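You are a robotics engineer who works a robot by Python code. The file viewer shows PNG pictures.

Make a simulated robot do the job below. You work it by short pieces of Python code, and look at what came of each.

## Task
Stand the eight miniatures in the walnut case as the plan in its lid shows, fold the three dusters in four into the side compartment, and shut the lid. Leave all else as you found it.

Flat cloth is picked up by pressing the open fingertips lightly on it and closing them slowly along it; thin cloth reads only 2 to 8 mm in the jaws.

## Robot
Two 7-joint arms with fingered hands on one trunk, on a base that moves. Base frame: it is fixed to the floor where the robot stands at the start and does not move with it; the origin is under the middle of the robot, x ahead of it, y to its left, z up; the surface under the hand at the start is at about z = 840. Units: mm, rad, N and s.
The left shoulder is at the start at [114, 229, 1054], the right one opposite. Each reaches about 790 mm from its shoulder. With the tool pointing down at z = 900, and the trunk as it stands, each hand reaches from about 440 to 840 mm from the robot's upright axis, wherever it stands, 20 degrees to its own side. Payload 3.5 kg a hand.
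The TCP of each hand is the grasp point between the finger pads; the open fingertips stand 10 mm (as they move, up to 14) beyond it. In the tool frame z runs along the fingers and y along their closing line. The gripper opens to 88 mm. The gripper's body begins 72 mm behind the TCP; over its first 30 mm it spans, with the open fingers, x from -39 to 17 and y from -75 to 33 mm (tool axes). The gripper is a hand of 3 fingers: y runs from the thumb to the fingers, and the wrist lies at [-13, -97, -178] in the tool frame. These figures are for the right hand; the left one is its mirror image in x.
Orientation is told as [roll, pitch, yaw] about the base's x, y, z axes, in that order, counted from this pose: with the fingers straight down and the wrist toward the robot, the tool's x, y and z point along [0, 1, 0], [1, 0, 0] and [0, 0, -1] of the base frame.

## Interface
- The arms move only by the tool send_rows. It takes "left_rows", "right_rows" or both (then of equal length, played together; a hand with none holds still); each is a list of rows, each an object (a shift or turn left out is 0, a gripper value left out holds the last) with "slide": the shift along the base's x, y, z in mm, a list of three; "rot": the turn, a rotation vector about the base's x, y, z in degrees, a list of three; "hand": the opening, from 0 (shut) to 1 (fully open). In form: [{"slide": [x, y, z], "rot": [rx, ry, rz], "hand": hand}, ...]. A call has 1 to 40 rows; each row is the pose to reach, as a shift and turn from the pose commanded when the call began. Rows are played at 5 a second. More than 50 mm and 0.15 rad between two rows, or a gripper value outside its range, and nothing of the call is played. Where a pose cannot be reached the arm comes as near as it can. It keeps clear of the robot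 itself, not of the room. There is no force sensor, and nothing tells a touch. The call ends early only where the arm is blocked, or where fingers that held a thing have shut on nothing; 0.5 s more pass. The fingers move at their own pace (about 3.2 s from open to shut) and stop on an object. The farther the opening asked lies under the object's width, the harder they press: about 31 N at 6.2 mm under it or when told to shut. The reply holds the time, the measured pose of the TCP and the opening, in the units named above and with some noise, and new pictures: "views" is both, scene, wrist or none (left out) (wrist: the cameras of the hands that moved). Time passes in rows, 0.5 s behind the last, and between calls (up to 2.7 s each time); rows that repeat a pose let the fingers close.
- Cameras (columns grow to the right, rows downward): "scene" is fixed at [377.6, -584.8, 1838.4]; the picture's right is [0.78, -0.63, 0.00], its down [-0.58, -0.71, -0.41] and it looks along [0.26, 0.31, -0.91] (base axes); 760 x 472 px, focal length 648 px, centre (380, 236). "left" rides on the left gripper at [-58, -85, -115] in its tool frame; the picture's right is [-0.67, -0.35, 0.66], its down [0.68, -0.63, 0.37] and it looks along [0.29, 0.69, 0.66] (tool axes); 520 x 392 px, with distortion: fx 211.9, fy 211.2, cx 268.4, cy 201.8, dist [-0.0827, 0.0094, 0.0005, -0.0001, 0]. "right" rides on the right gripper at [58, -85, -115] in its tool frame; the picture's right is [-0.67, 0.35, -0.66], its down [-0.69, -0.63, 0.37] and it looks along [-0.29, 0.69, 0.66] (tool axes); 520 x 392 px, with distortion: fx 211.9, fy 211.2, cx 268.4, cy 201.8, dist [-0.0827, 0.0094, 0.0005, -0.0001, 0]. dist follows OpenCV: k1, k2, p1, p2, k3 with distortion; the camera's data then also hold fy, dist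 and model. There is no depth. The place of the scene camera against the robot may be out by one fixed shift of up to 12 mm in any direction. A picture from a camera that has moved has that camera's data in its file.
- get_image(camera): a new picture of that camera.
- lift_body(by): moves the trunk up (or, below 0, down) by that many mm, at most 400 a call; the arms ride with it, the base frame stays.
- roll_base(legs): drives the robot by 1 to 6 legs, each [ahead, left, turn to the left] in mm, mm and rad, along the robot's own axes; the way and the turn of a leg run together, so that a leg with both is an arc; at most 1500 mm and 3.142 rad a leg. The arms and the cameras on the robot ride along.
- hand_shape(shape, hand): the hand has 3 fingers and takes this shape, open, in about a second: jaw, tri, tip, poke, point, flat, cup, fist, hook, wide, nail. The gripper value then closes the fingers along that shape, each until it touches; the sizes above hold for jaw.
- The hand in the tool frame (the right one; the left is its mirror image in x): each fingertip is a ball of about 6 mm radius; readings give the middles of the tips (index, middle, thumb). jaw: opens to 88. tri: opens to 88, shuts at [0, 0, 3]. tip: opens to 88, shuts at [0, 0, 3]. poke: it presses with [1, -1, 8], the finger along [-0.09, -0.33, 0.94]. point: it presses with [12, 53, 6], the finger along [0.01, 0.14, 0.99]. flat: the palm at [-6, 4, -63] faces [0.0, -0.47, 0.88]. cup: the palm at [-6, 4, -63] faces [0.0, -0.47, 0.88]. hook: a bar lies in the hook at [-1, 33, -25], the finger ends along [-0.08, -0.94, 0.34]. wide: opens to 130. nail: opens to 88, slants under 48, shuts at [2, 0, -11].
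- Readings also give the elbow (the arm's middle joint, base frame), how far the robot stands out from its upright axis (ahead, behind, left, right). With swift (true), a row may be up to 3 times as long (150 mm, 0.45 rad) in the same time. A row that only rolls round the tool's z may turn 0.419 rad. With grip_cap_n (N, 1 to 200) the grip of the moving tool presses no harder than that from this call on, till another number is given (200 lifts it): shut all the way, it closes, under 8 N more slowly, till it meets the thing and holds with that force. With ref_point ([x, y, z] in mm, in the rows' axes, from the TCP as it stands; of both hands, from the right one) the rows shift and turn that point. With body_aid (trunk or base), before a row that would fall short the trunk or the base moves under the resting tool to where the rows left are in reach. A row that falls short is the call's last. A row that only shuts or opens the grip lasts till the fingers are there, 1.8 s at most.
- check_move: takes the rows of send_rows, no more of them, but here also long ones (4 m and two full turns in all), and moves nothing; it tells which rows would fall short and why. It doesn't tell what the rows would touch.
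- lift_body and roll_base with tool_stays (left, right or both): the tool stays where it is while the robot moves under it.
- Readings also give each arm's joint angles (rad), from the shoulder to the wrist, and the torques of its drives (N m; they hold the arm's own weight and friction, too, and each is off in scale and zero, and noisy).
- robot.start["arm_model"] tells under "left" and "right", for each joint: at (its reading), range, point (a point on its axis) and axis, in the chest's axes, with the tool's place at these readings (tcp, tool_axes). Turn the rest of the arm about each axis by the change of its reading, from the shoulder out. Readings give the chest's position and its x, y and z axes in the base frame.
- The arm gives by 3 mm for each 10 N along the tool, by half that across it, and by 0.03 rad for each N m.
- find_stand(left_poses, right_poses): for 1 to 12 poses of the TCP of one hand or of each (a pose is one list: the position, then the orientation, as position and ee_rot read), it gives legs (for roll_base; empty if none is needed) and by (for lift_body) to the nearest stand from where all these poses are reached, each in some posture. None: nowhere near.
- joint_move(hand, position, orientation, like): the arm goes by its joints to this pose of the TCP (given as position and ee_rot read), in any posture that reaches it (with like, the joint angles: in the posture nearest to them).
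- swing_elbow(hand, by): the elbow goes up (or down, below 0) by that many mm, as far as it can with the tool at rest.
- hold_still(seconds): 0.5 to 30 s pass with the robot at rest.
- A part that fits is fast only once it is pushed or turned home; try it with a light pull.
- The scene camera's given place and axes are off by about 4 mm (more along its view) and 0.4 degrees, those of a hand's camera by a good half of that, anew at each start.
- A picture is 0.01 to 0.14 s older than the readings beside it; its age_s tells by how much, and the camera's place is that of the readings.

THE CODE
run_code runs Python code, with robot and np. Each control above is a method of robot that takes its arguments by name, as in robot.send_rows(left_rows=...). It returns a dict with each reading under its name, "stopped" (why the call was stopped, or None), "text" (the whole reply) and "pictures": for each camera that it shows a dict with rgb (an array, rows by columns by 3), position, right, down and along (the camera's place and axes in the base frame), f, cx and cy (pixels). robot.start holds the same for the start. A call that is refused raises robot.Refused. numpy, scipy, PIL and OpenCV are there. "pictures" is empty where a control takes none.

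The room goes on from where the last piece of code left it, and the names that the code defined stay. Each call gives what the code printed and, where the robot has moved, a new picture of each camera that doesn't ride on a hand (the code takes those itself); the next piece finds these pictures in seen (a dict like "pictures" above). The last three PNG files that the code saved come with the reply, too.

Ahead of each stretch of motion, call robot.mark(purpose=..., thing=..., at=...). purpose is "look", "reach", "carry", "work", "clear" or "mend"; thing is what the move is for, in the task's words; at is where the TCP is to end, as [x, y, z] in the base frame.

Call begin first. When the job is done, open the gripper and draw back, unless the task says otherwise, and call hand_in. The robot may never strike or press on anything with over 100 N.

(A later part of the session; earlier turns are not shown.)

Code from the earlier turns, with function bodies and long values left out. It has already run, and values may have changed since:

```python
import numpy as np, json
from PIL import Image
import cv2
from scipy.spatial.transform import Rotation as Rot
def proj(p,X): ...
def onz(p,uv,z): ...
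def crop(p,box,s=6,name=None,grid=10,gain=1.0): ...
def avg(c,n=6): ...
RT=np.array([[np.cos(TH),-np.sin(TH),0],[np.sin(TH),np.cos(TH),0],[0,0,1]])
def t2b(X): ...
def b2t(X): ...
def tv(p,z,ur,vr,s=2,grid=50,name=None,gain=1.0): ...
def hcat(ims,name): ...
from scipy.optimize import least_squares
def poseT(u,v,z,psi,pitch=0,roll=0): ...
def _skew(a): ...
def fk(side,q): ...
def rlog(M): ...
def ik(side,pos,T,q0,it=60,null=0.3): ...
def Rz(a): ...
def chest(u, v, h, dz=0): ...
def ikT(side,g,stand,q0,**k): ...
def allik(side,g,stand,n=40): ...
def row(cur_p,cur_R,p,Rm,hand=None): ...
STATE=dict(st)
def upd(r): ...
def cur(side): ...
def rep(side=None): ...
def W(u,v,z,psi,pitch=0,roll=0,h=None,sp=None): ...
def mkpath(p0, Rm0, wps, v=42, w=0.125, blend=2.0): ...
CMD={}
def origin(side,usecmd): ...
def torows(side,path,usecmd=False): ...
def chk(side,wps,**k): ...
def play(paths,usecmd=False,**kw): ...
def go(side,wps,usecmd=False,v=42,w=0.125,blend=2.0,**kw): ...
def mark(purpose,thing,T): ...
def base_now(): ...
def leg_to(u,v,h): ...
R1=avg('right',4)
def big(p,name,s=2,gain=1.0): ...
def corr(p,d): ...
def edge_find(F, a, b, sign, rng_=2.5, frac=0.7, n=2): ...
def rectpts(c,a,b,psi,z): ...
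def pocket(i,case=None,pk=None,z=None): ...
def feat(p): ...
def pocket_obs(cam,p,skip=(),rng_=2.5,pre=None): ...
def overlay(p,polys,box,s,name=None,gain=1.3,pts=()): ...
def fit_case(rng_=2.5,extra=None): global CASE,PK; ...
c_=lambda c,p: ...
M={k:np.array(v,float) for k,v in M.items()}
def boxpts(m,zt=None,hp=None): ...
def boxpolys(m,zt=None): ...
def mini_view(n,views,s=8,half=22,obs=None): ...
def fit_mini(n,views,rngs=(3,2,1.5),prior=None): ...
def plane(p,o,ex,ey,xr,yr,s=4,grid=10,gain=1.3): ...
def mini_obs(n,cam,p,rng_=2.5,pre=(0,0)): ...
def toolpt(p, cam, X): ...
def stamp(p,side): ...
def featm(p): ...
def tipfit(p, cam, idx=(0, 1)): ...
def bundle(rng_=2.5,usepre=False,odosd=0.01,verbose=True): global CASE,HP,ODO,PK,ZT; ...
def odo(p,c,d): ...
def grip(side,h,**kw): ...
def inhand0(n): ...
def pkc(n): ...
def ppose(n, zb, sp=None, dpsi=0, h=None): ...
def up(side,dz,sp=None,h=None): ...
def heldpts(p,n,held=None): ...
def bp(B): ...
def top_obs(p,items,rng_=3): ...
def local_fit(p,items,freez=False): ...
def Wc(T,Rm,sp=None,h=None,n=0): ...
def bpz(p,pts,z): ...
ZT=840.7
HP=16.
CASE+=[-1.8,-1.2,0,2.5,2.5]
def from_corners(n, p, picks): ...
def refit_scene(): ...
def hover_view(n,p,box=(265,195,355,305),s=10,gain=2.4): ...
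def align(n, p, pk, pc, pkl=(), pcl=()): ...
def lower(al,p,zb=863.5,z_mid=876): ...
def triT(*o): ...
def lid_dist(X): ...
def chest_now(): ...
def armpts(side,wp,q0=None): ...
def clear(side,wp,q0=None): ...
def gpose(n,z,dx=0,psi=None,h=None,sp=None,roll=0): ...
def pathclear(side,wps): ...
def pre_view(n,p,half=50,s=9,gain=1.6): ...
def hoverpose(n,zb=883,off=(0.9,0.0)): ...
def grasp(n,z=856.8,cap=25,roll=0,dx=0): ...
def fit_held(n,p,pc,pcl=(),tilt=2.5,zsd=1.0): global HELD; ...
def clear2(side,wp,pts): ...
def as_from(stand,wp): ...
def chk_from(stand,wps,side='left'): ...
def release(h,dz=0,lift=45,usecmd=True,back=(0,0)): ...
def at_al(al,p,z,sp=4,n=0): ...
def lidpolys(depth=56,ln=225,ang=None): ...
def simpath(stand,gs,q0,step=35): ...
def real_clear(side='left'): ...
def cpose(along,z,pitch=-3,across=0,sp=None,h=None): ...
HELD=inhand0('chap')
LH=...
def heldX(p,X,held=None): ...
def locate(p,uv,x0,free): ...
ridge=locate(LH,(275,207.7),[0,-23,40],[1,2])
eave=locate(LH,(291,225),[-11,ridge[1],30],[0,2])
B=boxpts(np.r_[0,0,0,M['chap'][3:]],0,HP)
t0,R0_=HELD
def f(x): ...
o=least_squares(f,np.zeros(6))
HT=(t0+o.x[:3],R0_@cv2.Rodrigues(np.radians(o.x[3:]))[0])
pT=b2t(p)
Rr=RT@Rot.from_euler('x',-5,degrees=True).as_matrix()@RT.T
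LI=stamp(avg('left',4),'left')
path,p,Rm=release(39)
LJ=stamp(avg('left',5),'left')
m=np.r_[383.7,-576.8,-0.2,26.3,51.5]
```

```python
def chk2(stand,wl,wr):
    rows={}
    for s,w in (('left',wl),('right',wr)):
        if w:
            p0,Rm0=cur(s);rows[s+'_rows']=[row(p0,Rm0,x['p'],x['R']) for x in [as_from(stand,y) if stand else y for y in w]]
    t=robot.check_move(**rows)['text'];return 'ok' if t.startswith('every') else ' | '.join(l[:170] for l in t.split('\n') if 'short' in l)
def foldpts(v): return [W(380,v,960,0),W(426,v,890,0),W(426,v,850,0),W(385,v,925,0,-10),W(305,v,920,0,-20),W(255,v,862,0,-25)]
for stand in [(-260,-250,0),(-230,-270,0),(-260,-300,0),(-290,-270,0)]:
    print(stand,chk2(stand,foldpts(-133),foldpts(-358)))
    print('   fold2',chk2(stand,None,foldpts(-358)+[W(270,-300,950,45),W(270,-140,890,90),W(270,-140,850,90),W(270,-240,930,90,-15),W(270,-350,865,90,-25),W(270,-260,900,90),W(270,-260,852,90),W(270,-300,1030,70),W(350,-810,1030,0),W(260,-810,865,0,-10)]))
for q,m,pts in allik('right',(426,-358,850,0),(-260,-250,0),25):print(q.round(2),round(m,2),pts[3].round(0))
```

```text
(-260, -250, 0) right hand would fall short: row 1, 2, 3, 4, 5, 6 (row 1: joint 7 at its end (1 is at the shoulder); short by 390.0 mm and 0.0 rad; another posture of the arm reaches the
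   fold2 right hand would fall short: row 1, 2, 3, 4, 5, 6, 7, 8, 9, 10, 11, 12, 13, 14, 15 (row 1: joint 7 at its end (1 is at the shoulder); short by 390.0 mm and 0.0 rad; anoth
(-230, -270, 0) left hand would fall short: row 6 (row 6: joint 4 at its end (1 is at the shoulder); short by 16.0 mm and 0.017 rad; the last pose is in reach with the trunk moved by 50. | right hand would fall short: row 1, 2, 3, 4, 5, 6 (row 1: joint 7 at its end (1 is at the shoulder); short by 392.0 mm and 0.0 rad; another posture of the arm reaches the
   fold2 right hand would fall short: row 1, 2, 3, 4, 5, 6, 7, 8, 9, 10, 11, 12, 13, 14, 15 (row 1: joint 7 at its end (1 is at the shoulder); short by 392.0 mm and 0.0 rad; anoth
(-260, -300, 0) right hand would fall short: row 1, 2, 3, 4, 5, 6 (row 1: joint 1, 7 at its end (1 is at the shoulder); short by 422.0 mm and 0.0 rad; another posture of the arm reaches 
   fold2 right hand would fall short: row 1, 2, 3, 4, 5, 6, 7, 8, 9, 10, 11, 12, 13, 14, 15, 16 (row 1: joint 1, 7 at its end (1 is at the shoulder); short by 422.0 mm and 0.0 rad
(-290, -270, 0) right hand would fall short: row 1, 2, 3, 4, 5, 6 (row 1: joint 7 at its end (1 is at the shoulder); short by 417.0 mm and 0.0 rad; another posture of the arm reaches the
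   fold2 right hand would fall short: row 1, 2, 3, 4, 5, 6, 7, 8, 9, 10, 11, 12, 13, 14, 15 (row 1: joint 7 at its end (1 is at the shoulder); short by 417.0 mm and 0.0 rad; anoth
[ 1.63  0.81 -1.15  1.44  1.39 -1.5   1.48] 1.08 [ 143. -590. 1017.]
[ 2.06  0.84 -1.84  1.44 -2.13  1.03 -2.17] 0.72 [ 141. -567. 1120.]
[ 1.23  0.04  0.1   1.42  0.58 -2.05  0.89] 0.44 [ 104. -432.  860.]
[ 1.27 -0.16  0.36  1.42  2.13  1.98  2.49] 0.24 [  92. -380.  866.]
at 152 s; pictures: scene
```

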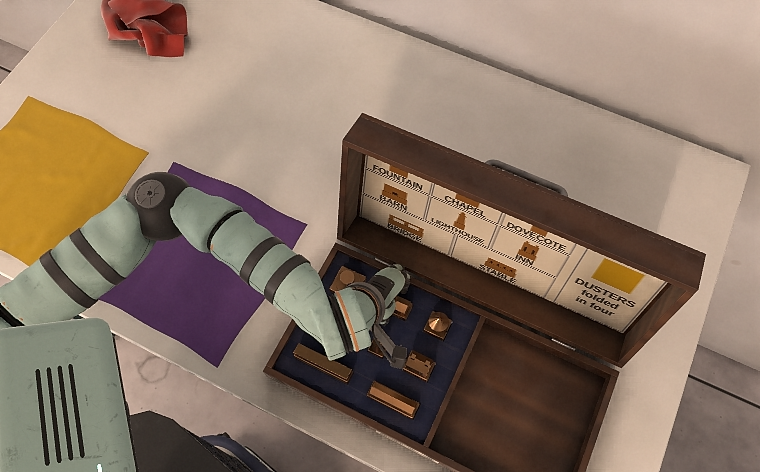

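```python
def simarm(side,stand,gs,q0,step=40,show=False):
    gs=[tuple(g)+(0,)*(6-len(g)) for g in gs];gs=np.array(gs,float);q=ikT(side,gs[0],stand,q0,it=60)[0];out=[]
    for a,b in zip(gs[:-1],gs[1:]):
        n=int(max(np.linalg.norm(b[:3]-a[:3])/step,abs(b[3]-a[3])/10,1));mm=9;em=0
        for k in range(1,n+1):
            q,e,m,pts=ikT(side,a+(b-a)*k/n,stand,q,it=25);mm=min(mm,m);em=max(em,e)
        out.append(round(float(mm),2) if em<3 else 'X%d'%em)
        if show:print(b,q.round(2),pts[3].round(0))
    return out
def f1(v): return [(380,v,960,0),(426,v,850,0),(345,v,930,0,-15),(255,v,862,0,-25)]
f2=[(270,-300,950,45),(270,-140,850,90),(270,-240,930,90,-15),(270,-320,865,90,-25),(270,-260,852,90),(270,-300,1030,70),(350,-810,1030,0),(260,-810,865,0,-10)]
qR=[1.9,1.0,-1.4,1.6,1.6,-1.6,1.8]
for stand in [(-270,-250,0),(-300,-250,0),(-270,-300,0),(-300,-330,0),(-270,-330,-10),(-270,-380,5)]:
    print(stand,'L',simarm('left',stand,f1(-133),qR),'R',simarm('right',stand,f1(-358)+f2,qR))
```

```text
(-270, -250, 0) L [1.01, 0.53, 0.12] R [1.01, 0.54, 0.13, 0.17, 0.68, 0.72, 0.65, 0.85, 0.63, 0.63, 0.93]
(-300, -250, 0) L [1.14, 0.66, 0.23] R [1.14, 0.66, 0.23, 0.28, 0.79, 0.71, 0.66, 0.86, 0.66, 0.58, 0.95]
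(-270, -300, 0) L [0.96, 0.49, 0.07] R [1.09, 0.61, 0.22, 0.25, 0.67, 0.79, 0.76, 0.92, 0.71, 0.7, 0.47]
(-300, -330, 0) L [1.12, 0.6, 0.16] R [0.92, 0.8, 0.38, 0.41, 0.5, 0.64, 0.81, 0.79, 0.78, 0.77, 0.7]
(-270, -330, -10) L [0.75, 0.31, 'X47'] R [0.65, 0.84, 0.46, 0.49, 0.23, 0.42, 0.69, 0.58, 0.64, 0.81, 0.72]
(-270, -380, 5) L [1.06, 0.56, 0.12] R [1.02, 0.69, 0.33, 0.34, 0.53, 0.67, 0.83, 0.86, 0.81, 0.69, 0.4]
at 152 s; pictures: none, as the robot has not moved
```

```python
print('wood table corner',[b2t(onz(c_('right',R1),(180,352),z)).round(0) for z in (700,840)])
SC=(-300,-280,0)
p,Rm=CMD['left']
wA=as_from(SC,W(370,-140,965,0));print(b2t(wA['p']))
wp=[dict(p=p+[0,0,55],R=Rm,sp=25,h=max(42,STATE['left_gripper_width']+1)),W(380,-430,960,-5,h=42),W(440,-345,965,-12)]
t=chk('left',wp);print(t[:100]);pathclear('left',wp)
mark('reach','purple duster',[426,-133,851])
r=go('left',wp,usecmd=True)
r=upd(robot.roll_base(legs=[leg_to(*SC)]));CMD.clear();print(base_now());rep()
SM=avg('scene',5)
```

```text
wood table corner [array([   12., -1047.,   700.]), array([  19., -990.,  840.])]
[ 546.44985191 -366.87337451  965.        ]
every row is in reach
left fingertips at the last pose, as now bent (base frame): [[570.0, -127.0, 9
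lid room {'cam': 138, 'palm': 52, 'knuck': 14, 'tip': 14, 'wrist': 126, 'j6': 143, 'fore0.3': 136, 'fore0.7': 149, 'fore1.0': 201} ik err 0.1 margin 0.49
left T [ 439.6 -343.9  965.4] roll,pitch,psi [ -0.1   0.1 -12.1] w 41.3 q [ 1.73  1.12 -0.96  2.01  1.81 -1.95  1.88] elbT [ 305.  -33. 1077.]
t 155.3 stopped None
(np.float64(-299.39903060930646), np.float64(-279.56121059654816), np.float64(0.2674387652693042))
left T [ 259.3 -140.2  964.8] roll,pitch,psi [-0.1  0.1  0.6] w 41.3 q [ 1.73  1.12 -0.96  2.01  1.81 -1.95  1.88] elbT [  60.  133. 1076.]
right T [  48.1 -723.5 1210. ] roll,pitch,psi [0.1 0.1 0.5] w 87.7 q [-0.87  1.85  2.28  1.61 -2.47  2.66  2.38] elbT [-178. -800. 1140.]
t 157.4 stopped None
at 157 s; pictures: scene
```

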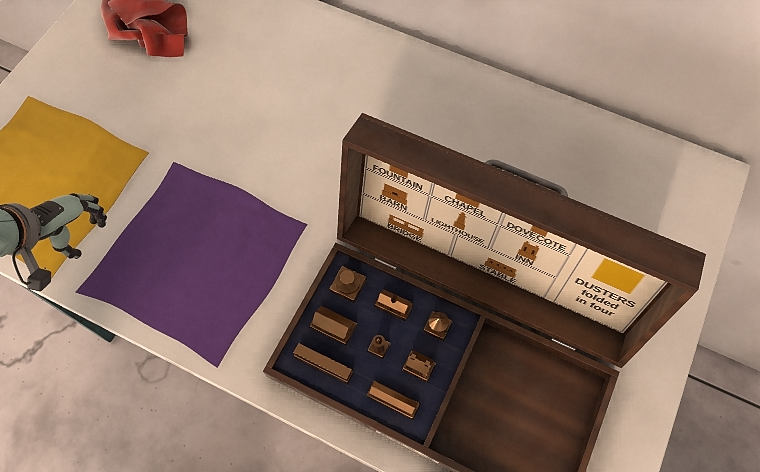

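```python
g=(250,-440,1070,0);qq=ikT('right',g,base_now(),qR,it=80);print(qq[0].round(2),qq[1:3])
mark('reach','purple duster',[426,-358,851])
ps=poseT(*g)
try:
    r=upd(robot.joint_move(hand='right',position=[float(x) for x in ps[:3]],orientation=[float(x) for x in ps[3:]],like=[float(x) for x in qq[0]]));CMD.pop('right',None);rep()
except robot.Refused as e:print('refused',e)
```

```text
[ 2.19  1.29 -1.28  1.89  2.07 -1.81  1.69] (np.float64(0.03051201392406644), np.float64(0.6223634955430617))
left T [ 258.9 -139.4  965.2] roll,pitch,psi [-0.1  0.1  0.6] w 41.3 q [ 1.73  1.12 -0.96  2.02  1.82 -1.96  1.88] elbT [  60.  133. 1076.]
right T [ 250.3 -440.1 1070.1] roll,pitch,psi [ 0.1 -0.1 -0.1] w 88.1 q [ 2.2   1.28 -1.27  1.9   2.08 -1.83  1.72] elbT [  21. -700. 1177.]
t 162.6 stopped None
at 163 s; pictures: scene
```

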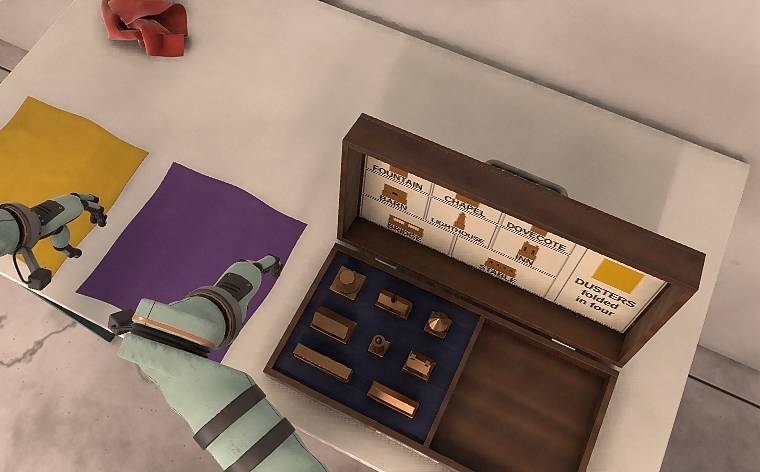

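```python
def shots(n=3):
    return {'scene':avg('scene',n),'left':stamp(avg('left',n),'left'),'right':stamp(avg('right',n),'right')}
def tops(P_,ur,vr,s=2.0,z=None,name='a.png',cams=('scene','left','right'),gain=1.4,grid=20):
    return hcat([tv(c_(c,P_[c]),ZT+2 if z is None else z,ur,vr,s,grid,None,gain) for c in cams],name)
Q=shots()
tops(Q,(150,490),(-400,-90),1.7)
for k in (0,1): pass
x=tipfit(Q['right'],'right');x=tipfit(Q['left'],'left')
```

```text
tip 0 [279.15 193.41  12.02] model [269.29 195.57] nominal [274.9  197.71] r mm 10.62
tip 1 [275.7  207.12   3.92] model [279.87 205.03] nominal [285.45 207.17] r mm 3.57
tip 0 [268.34 212.99   6.64] model [268.66 213.03] nominal [271.41 213.75] r mm 5.48
tip 1 [257.54 224.33   6.45] model [256.97 225.69] nominal [259.46 226.7 ] r mm 5.46
at 163 s; pictures: a.png
```

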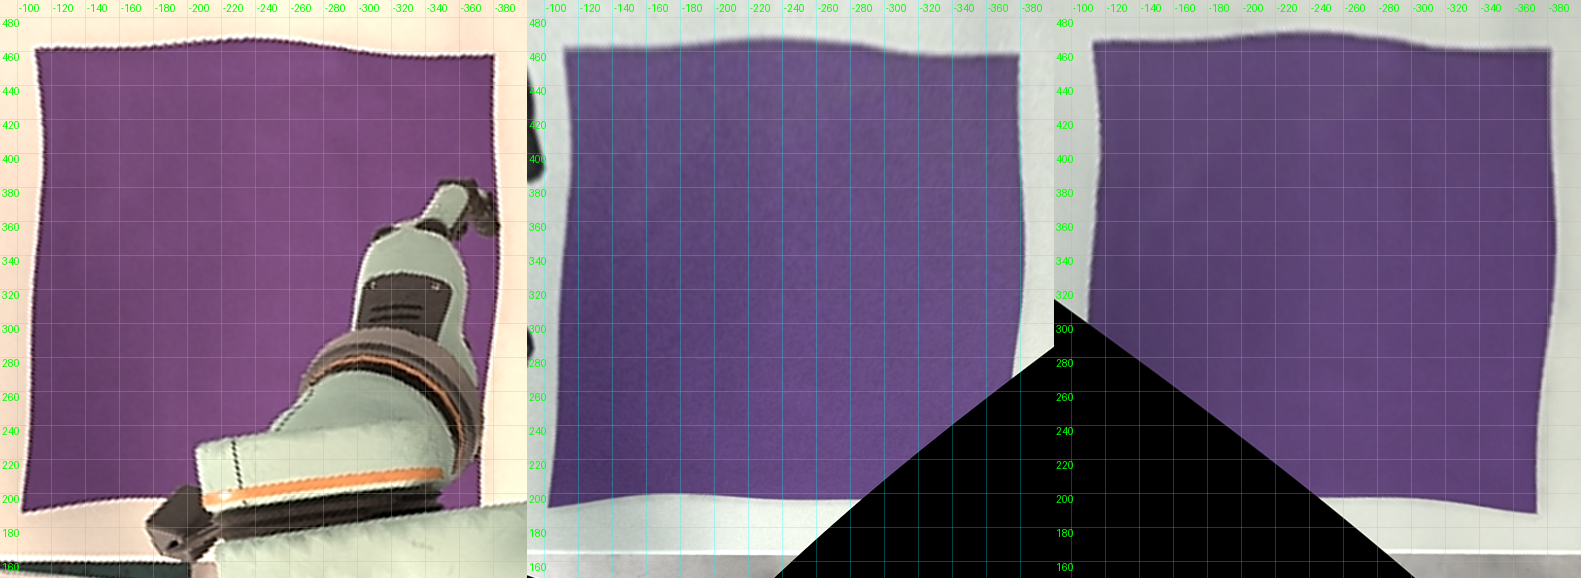

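```python
def go2(wl,wr,usecmd=False,v=42,w=0.125,blend=2.0,**kw):
    # same number of way points for both hands; the legs are timed together
    o={s:origin(s,usecmd) for s in('left','right')};ws={'left':[dict(x) for x in wl],'right':[dict(x) for x in wr]};prev=dict(o)
    for i in range(len(wl)):
        n=0
        for s in ws:
            k=ws[s][i];n=max(n,np.linalg.norm(k['p']-prev[s][0])/(k.get('sp') or v),np.linalg.norm(rlog(k['R']@prev[s][1].T))/w,k.get('n',0));prev[s]=(k['p'],k['R'])
        for s in ws:ws[s][i]['n']=n
    r=play({s:mkpath(*o[s],ws[s],v,w,blend) for s in ws},usecmd,**kw);rep();return r
wl=[W(420,-135,900,0,h=44),W(426.5,-135,862,0,sp=25),W(426.5,-135,850.5,0,sp=6)]
wr=[W(416,-357,900,0,h=44),W(422.5,-357,862,0,sp=25),W(422.5,-357,850.5,0,sp=6)]
print(chk2(None,wl,wr))
mark('reach','purple duster',[426.5,-135,850.5])
r=go2(wl,wr,blend=1.5);print(STATE['left_fingertips'],STATE['right_fingertips'])
Q=shots()
def hands(Q,name='a.png',s=4,gain=1.5): return hcat([crop(Q['left'],(190,150,390,340),s,None,20,gain),crop(Q['right'],(150,150,350,340),s,None,20,gain)],name)
hands(Q)
```

```text
ok
left T [ 426.5 -135.2  850.8] roll,pitch,psi [0.  0.1 0.1] w 43.4 q [ 1.56  0.75 -0.95  1.25  1.33 -1.5   1.25] elbT [103.  55. 994.]
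right T [ 422.4 -356.4  850.9] roll,pitch,psi [ 0.1 -0.1 -0.1] w 44.0 q [ 1.81  0.69 -1.36  1.2   1.46 -1.34  1.42] elbT [ 120. -576. 1048.]
t 165.3 stopped None
[[-5.4, 27.7, 4.5], [9.0, 27.8, 2.5], [0.8, -28.5, 3.6]] [[4.5, 26.8, 4.0], [-8.8, 27.8, 3.1], [-0.4, -28.7, 3.6]]
at 165 s; pictures: scene, a.png
```

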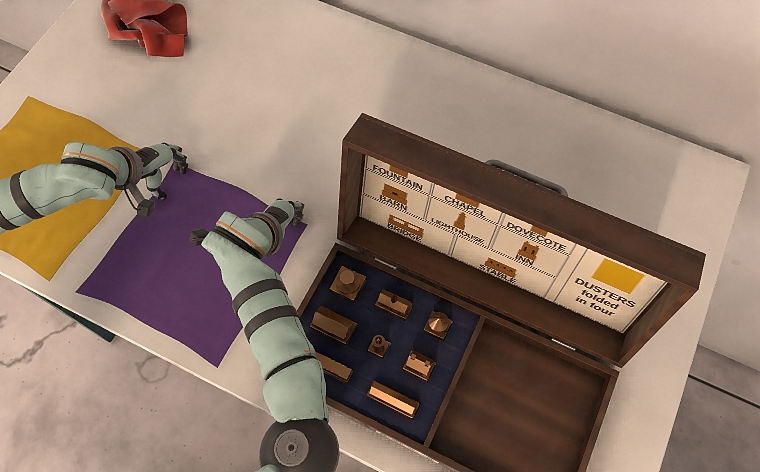

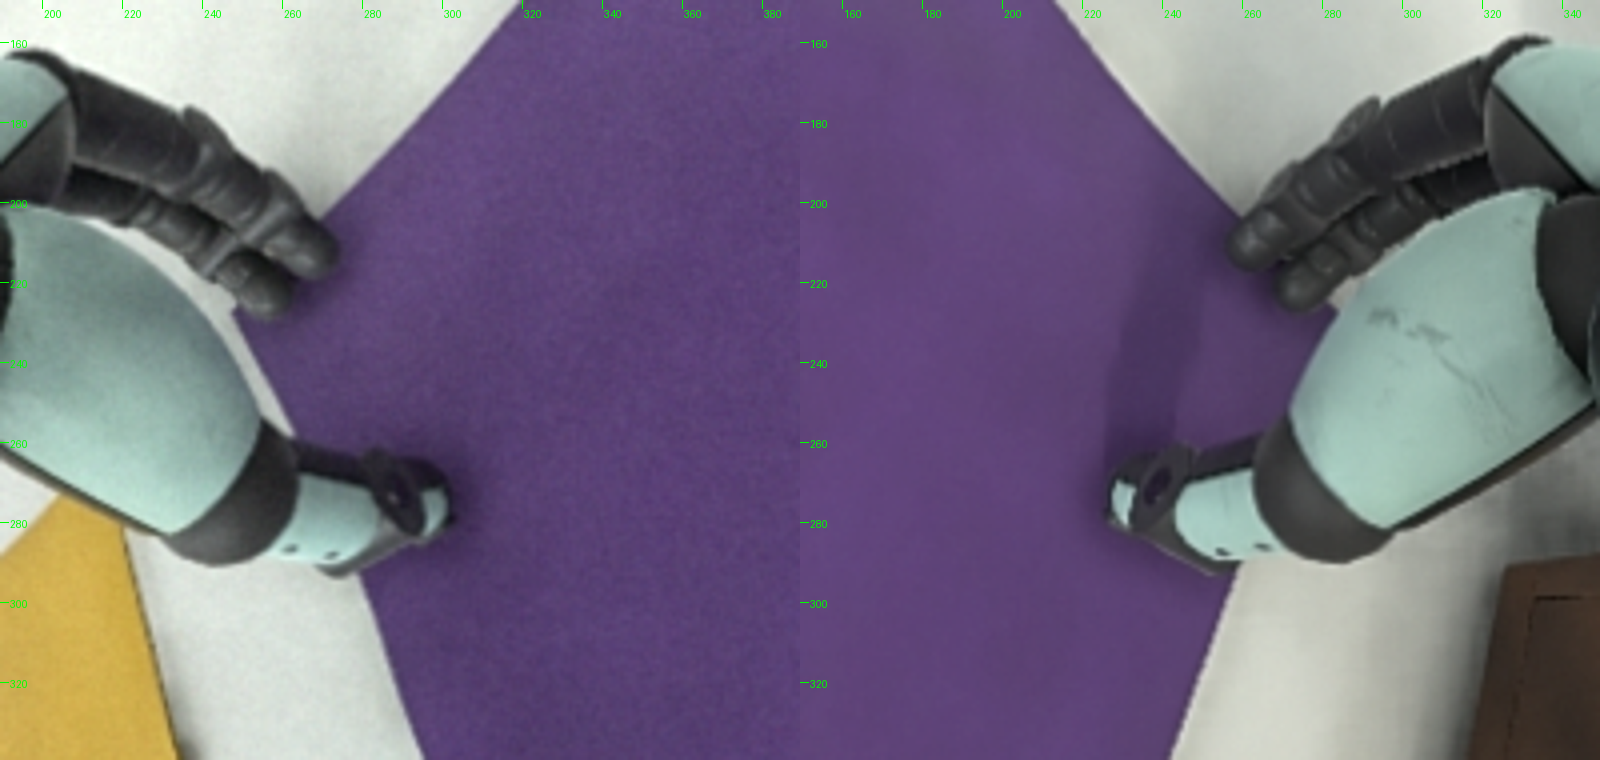

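```python
def dz2(dz,sides=('left','right'),**kw):
    r=play({s:[(CMD[s][0]+[0,0,dz],CMD[s][1],None)] for s in sides},True,**kw);rep();return r
T0={s:STATE[s+'_joint torques'] for s in('left','right')}
r=dz2(-2.2);print(STATE['left_fingertips'],STATE['right_fingertips'])
for s in T0:print(np.round(np.array(STATE[s+'_joint torques'])-T0[s],2))
```

```text
left T [ 426.3 -135.5  850.4] roll,pitch,psi [ 0.  -0.2 -0. ] w 44.2 q [ 1.56  0.74 -0.95  1.25  1.32 -1.5   1.25] elbT [103.  55. 993.]
right T [ 422.4 -356.4  850.7] roll,pitch,psi [ 0.   0.  -0.1] w 44.0 q [ 1.8   0.69 -1.36  1.19  1.46 -1.34  1.42] elbT [ 121. -574. 1047.]
t 165.9 stopped None
[[-5.4, 27.7, 4.5], [9.6, 27.4, 2.9], [0.8, -28.5, 3.6]] [[5.0, 27.4, 2.9], [-8.8, 27.8, 3.1], [-0.4, -28.7, 3.6]]
[-2.38 -0.52 -0.99 -0.31  0.24 -0.25 -0.03]
[-2.56 -0.6  -1.42  0.02  0.3  -0.13 -0.04]
at 166 s; pictures: scene
```

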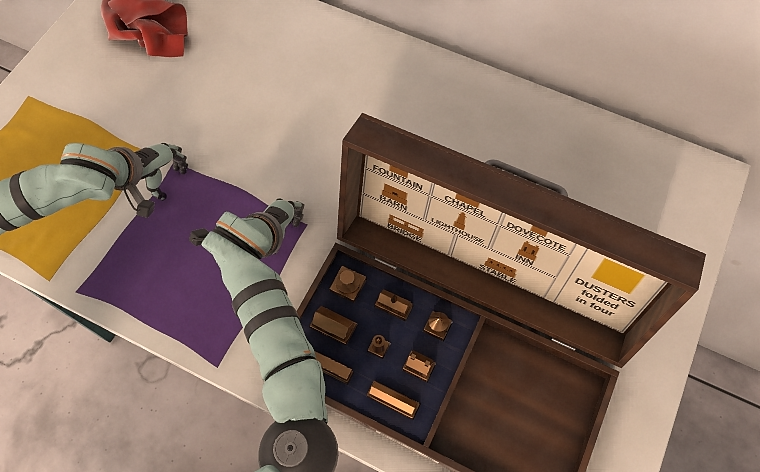

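```python
def close_slow(sides,h0,cap=15,step=4.5,shift=None):
    hs=list(np.arange(h0-step,13,-step))+[0]
    paths={s:[(CMD[s][0]+(0 if shift is None else np.array(shift)*(i+1)/len(hs)),CMD[s][1],h) for i,h in enumerate(hs)] for s in sides}
    r=play(paths,True,grip_cap_n=cap);rep()
    for s in sides:print(s,STATE[s+'_fingertips'])
mark('work','purple duster',[426.5,-135,850])
close_slow(('left','right'),44)
Q=shots();hands(Q)
```

```text
left T [ 426.2 -135.5  849.4] roll,pitch,psi [ 0.  -0.1 -0. ] w 9.9 q [ 1.56  0.74 -0.95  1.25  1.33 -1.5   1.25] elbT [103.  55. 993.]
right T [ 422.3 -356.3  851.9] roll,pitch,psi [ 0.   0.1 -0.1] w 0.0 q [ 1.81  0.68 -1.36  1.19  1.47 -1.34  1.41] elbT [ 121. -574. 1048.]
t 170.4 stopped None
left [[-4.5, 8.5, 2.0], [9.0, 7.1, 1.5], [-2.4, -1.8, -0.2]]
right [[7.4, 3.4, 3.9], [-9.3, 3.2, 3.5], [0.1, -4.2, 3.2]]
at 171 s; pictures: scene, a.png
```

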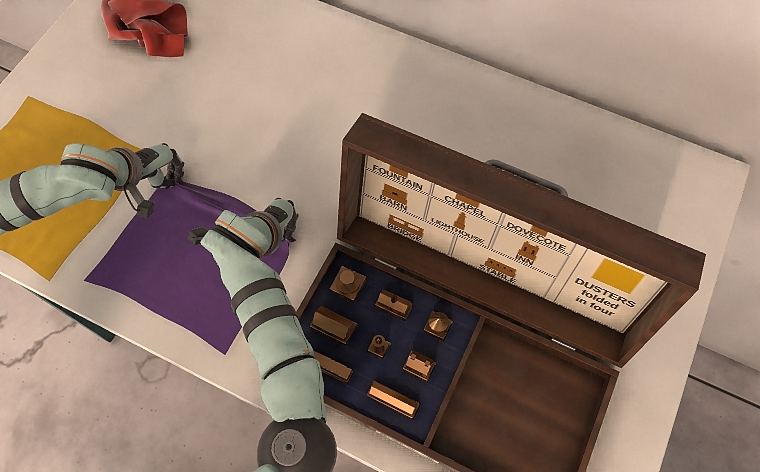

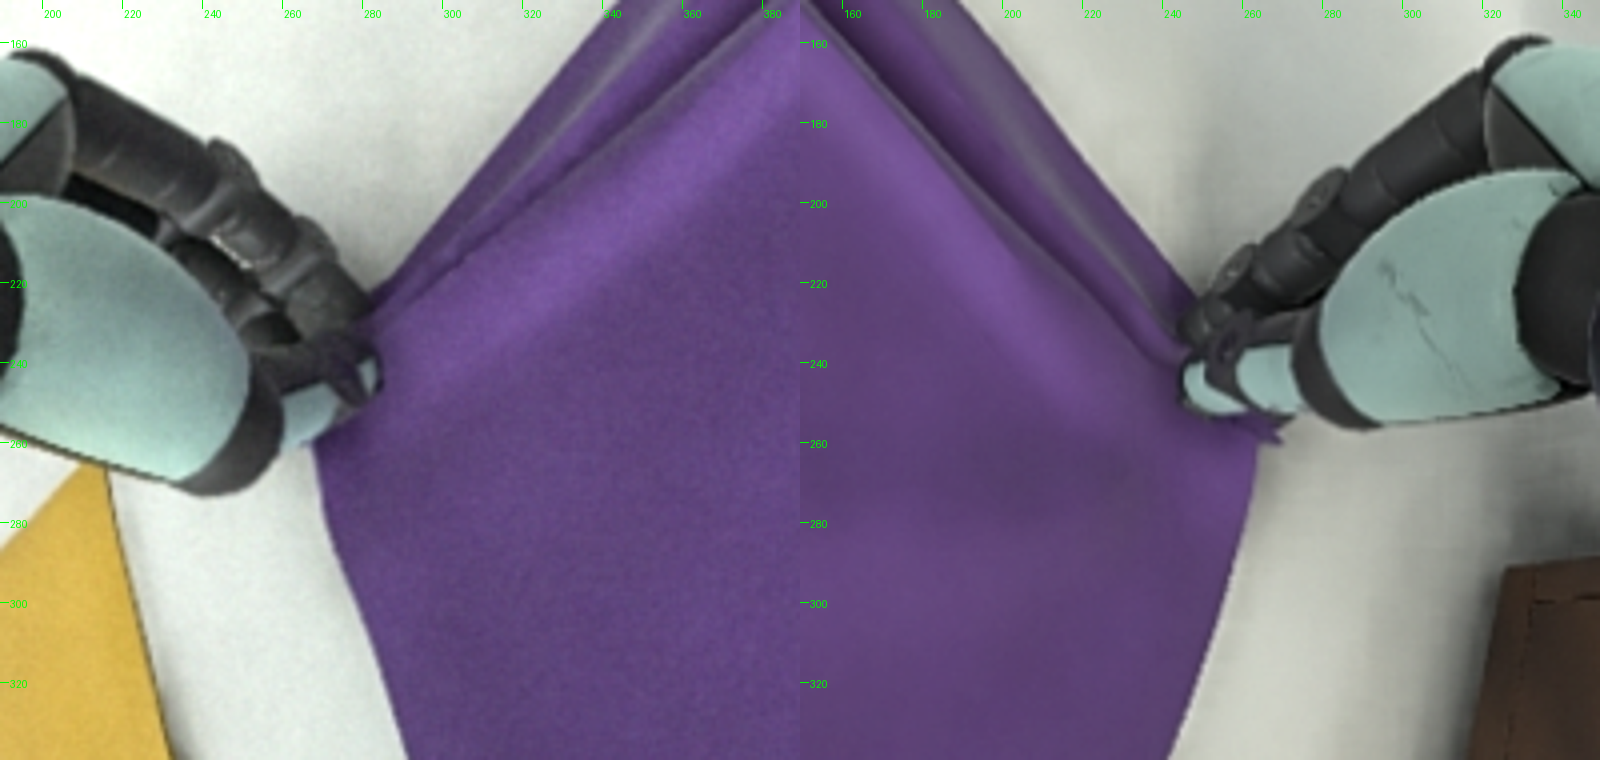

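```python
tops(Q,(150,490),(-400,-90),1.7)
hcat([big(Q['left'],None,1,1.4).resize((780,588),Image.BICUBIC),big(Q['right'],None,1,1.4).resize((780,588),Image.BICUBIC)],'b.png')
```

```text
at 171 s; pictures: a.png, b.png
```

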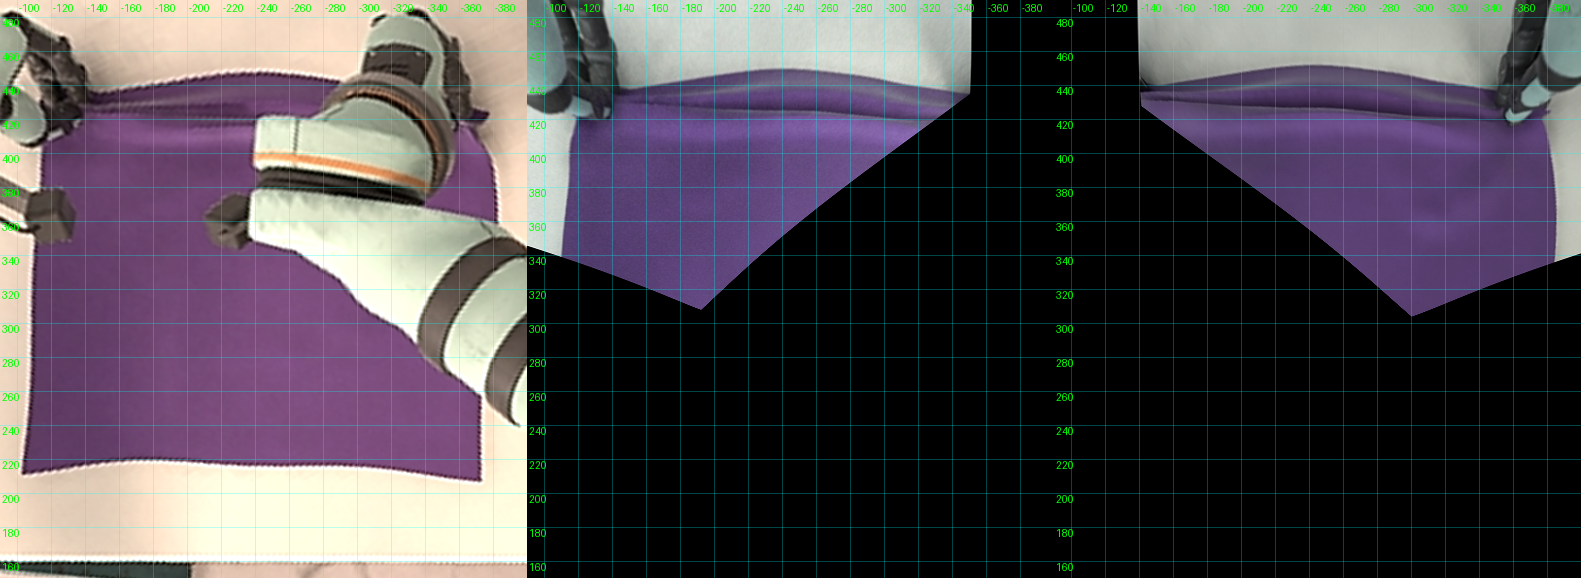

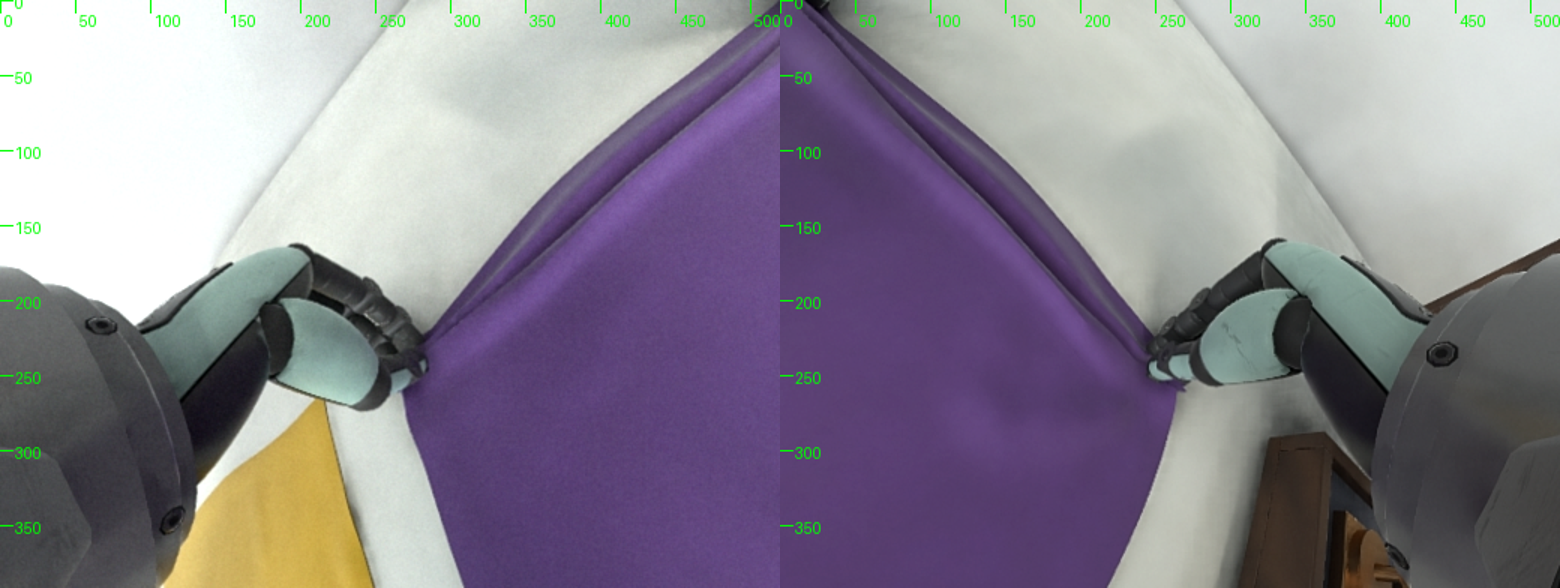

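```python
def arc(u0,u1,v,v1,h=82,z1=864,p1=-25):
    um=(u0+u1)/2;R_=(u0-u1)/2
    return [W(u0-3,v,868,0,-2,sp=12),W(um+0.6*R_,v,851+0.75*h,0,-8,sp=25),W(um,(v+v1)/2,851+h,0,-14,sp=25),W(um-0.6*R_,v1,851+0.7*h,0,-20,sp=25),W(u1,v1,z1,0,p1,sp=20)]
wl=arc(426.5,268,-135,-129);wr=arc(422.5,264,-357,-350)
print(chk2(None,wl,wr))
mark('work','purple duster',[268,-129,864])
r=go2(wl,wr,usecmd=True,blend=1.5);print(STATE['left_fingertips'],STATE['right_fingertips'])
Q=shots();tops(Q,(150,490),(-400,-90),1.7)
def both(Q,name='b.png',gain=1.4): return hcat([big(Q[s],None,1,gain).resize((780,588),Image.BICUBIC) for s in('left','right')],name)
both(Q)
```

```text
ok
left T [ 268.3 -129.7  863.9] roll,pitch,psi [  0.1 -25.1  -0.2] w 3.7 q [ 1.27  1.1  -0.99  2.3   0.87 -1.78  1.99] elbT [ 32. 161. 971.]
right T [ 263.  -349.1  863.4] roll,pitch,psi [  0.  -24.8   0.1] w 0.0 q [ 1.78  0.92 -1.5   2.21  1.04 -1.89  2.44] elbT [  98. -642. 1055.]
t 173.7 stopped None
[[-5.0, 6.4, 1.6], [9.4, 4.8, 2.6], [1.8, 0.8, -0.4]] [[4.2, 3.8, 4.3], [-9.3, 3.2, 3.5], [-1.2, -3.6, 3.2]]
at 175 s; pictures: scene, a.png, b.png
```

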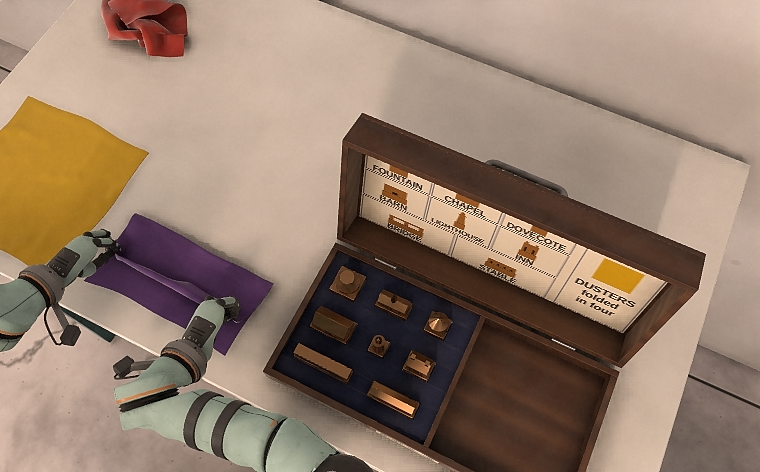

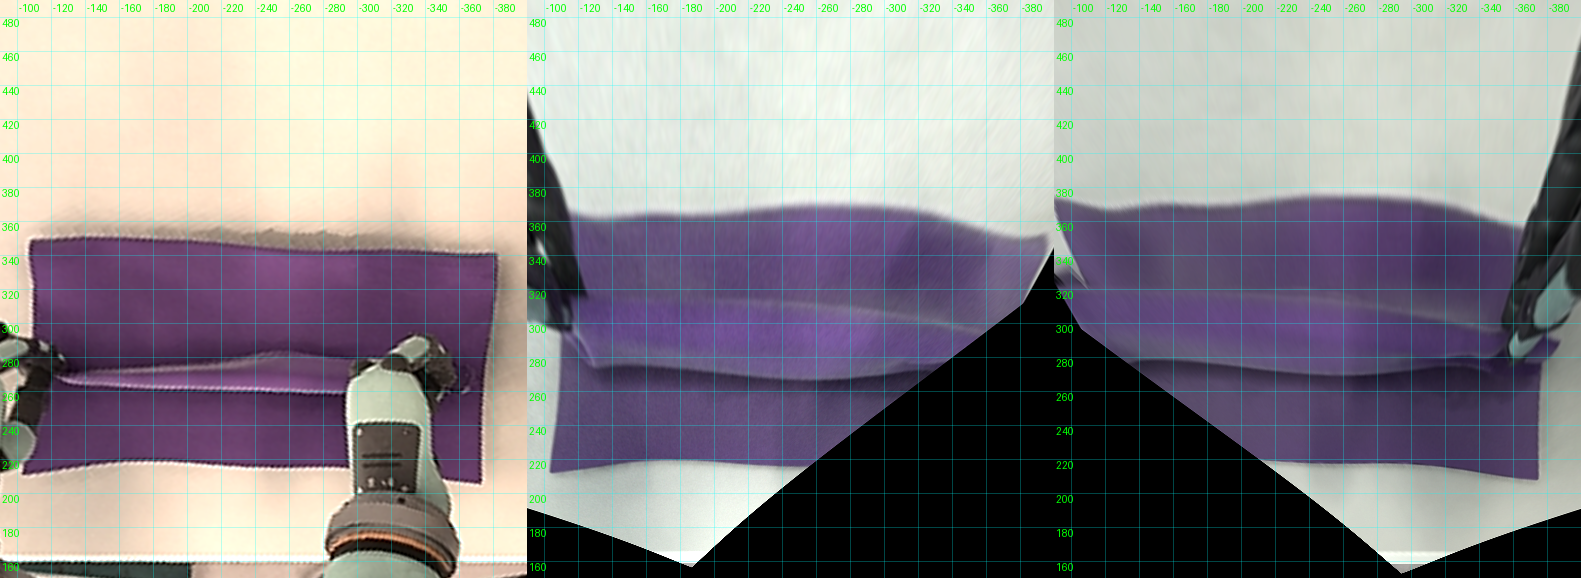

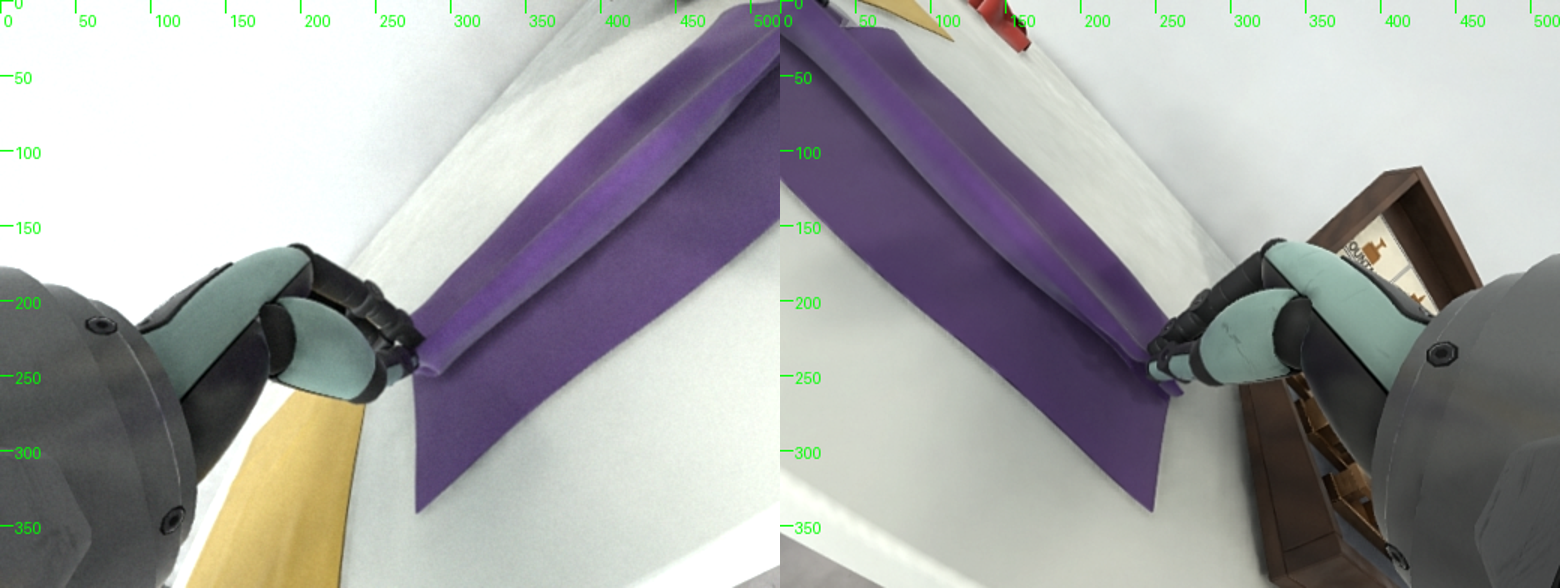

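```python
def rel_path(s,moves):
    p,Rm=CMD[s];out=[];last=np.zeros(3)
    for d,n,h in moves:
        d=np.array(d,float)
        for k in range(1,n+1):out.append((p+t2b(last+(d-last)*k/n),Rm,h))
        last=d
    return out
mark('clear','purple duster',[250,-129,872])
r=play({s:rel_path(s,[((-18,0,7),6,32)]) for s in('left','right')},True);rep()
Q=shots();tops(Q,(150,490),(-400,-90),1.7);both(Q)
```

```text
left T [ 249.6 -129.9  871. ] roll,pitch,psi [  0.2 -25.   -0.2] w 30.9 q [ 1.27  1.11 -0.97  2.37  0.92 -1.87  2.04] elbT [ 30. 164. 973.]
right T [ 245.7 -349.6  870.4] roll,pitch,psi [ -0.1 -24.7   0.1] w 32.0 q [ 1.79  0.93 -1.49  2.27  1.1  -1.97  2.49] elbT [  98. -642. 1058.]
t 177.3 stopped None
at 177 s; pictures: scene, a.png, b.png
```

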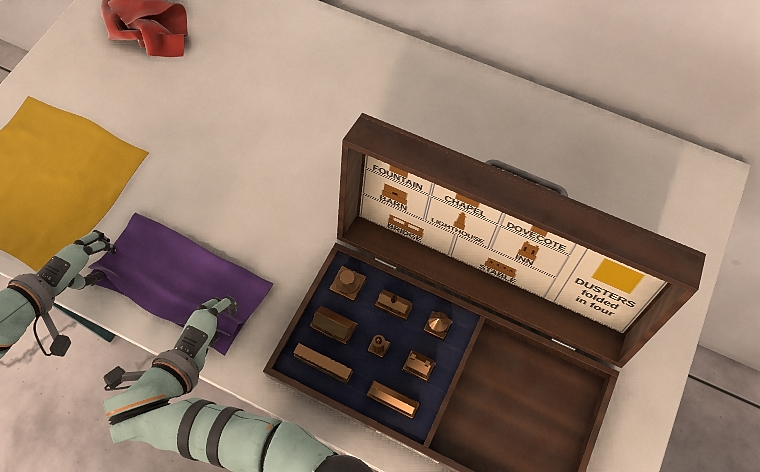

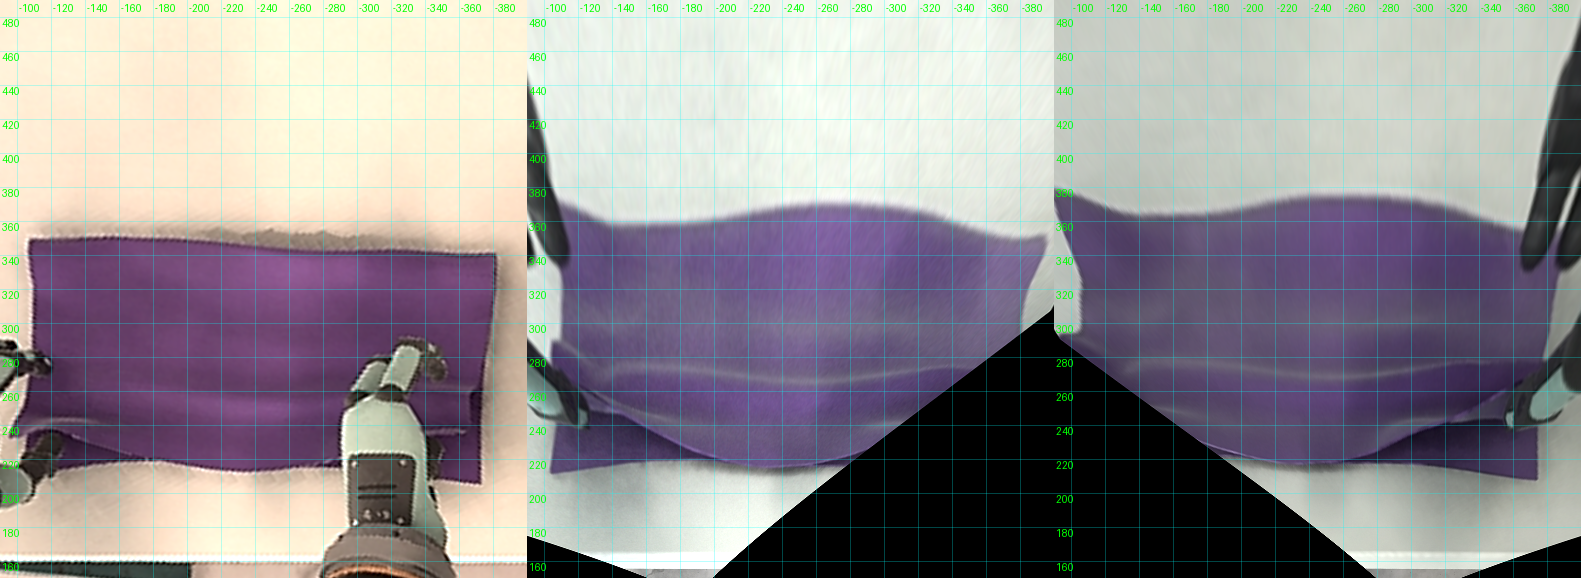

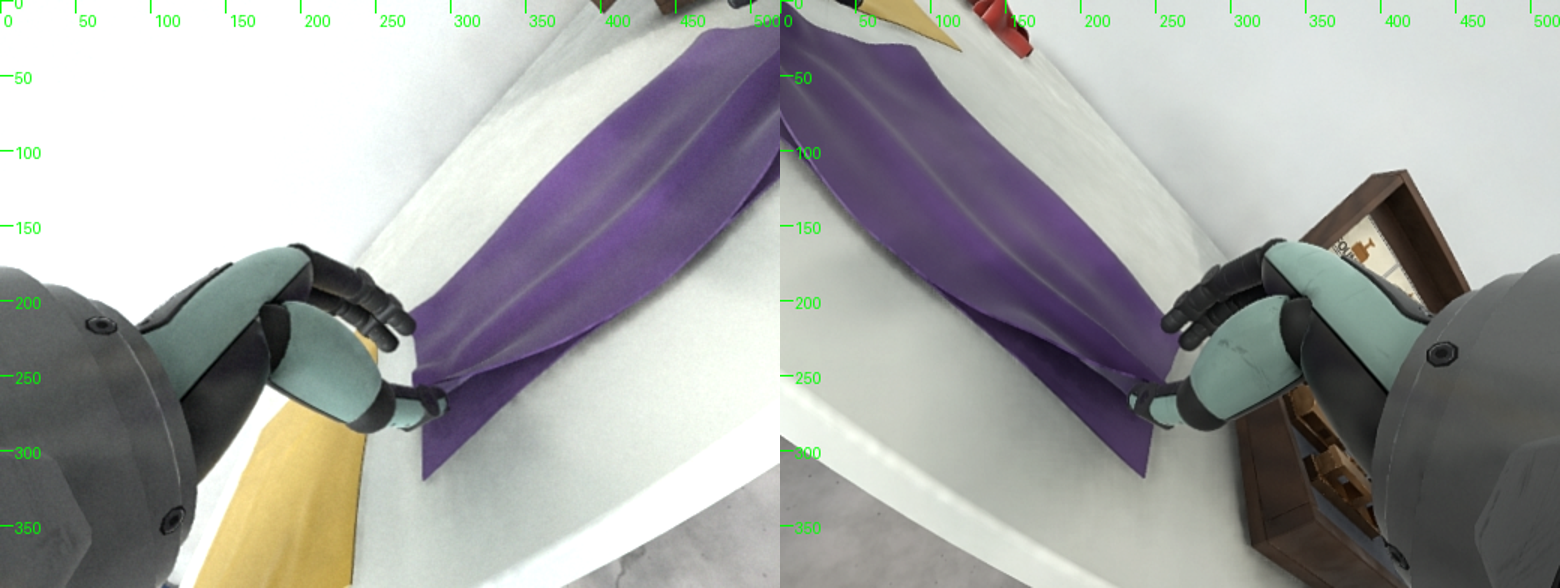

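```python
wl=[W(226,-129,886,0,-18,sp=12,h=50),W(240,-100,950,0,-5),W(330,60,1000,0,0)]
wr=[W(222,-350,886,0,-18,sp=12,h=50),W(235,-340,950,20,-5),W(270,-250,965,75,0)]
print(chk2(None,wl,wr))
mark('reach','purple duster',[278,-135,851])
r=go2(wl,wr,usecmd=True,blend=1.5)
Q=shots();tops(Q,(150,400),(-410,-80),2.3,cams=('scene','right'));both(Q)
```

```text
ok
left T [ 330.1   60.1 1000. ] roll,pitch,psi [-0.1 -0.3  0.1] w 50.0 q [ 1.46  1.36 -0.64  1.61  1.82 -1.74  1.09] elbT [  -2.  196. 1060.]
right T [ 269.9 -249.9  965. ] roll,pitch,psi [-0.1  0.2 75.1] w 48.6 q [ 1.83  0.74 -1.02  1.49  2.12 -1.43  0.26] elbT [ 116. -588. 1068.]
t 181.4 stopped None
at 181 s; pictures: scene, a.png, b.png
```

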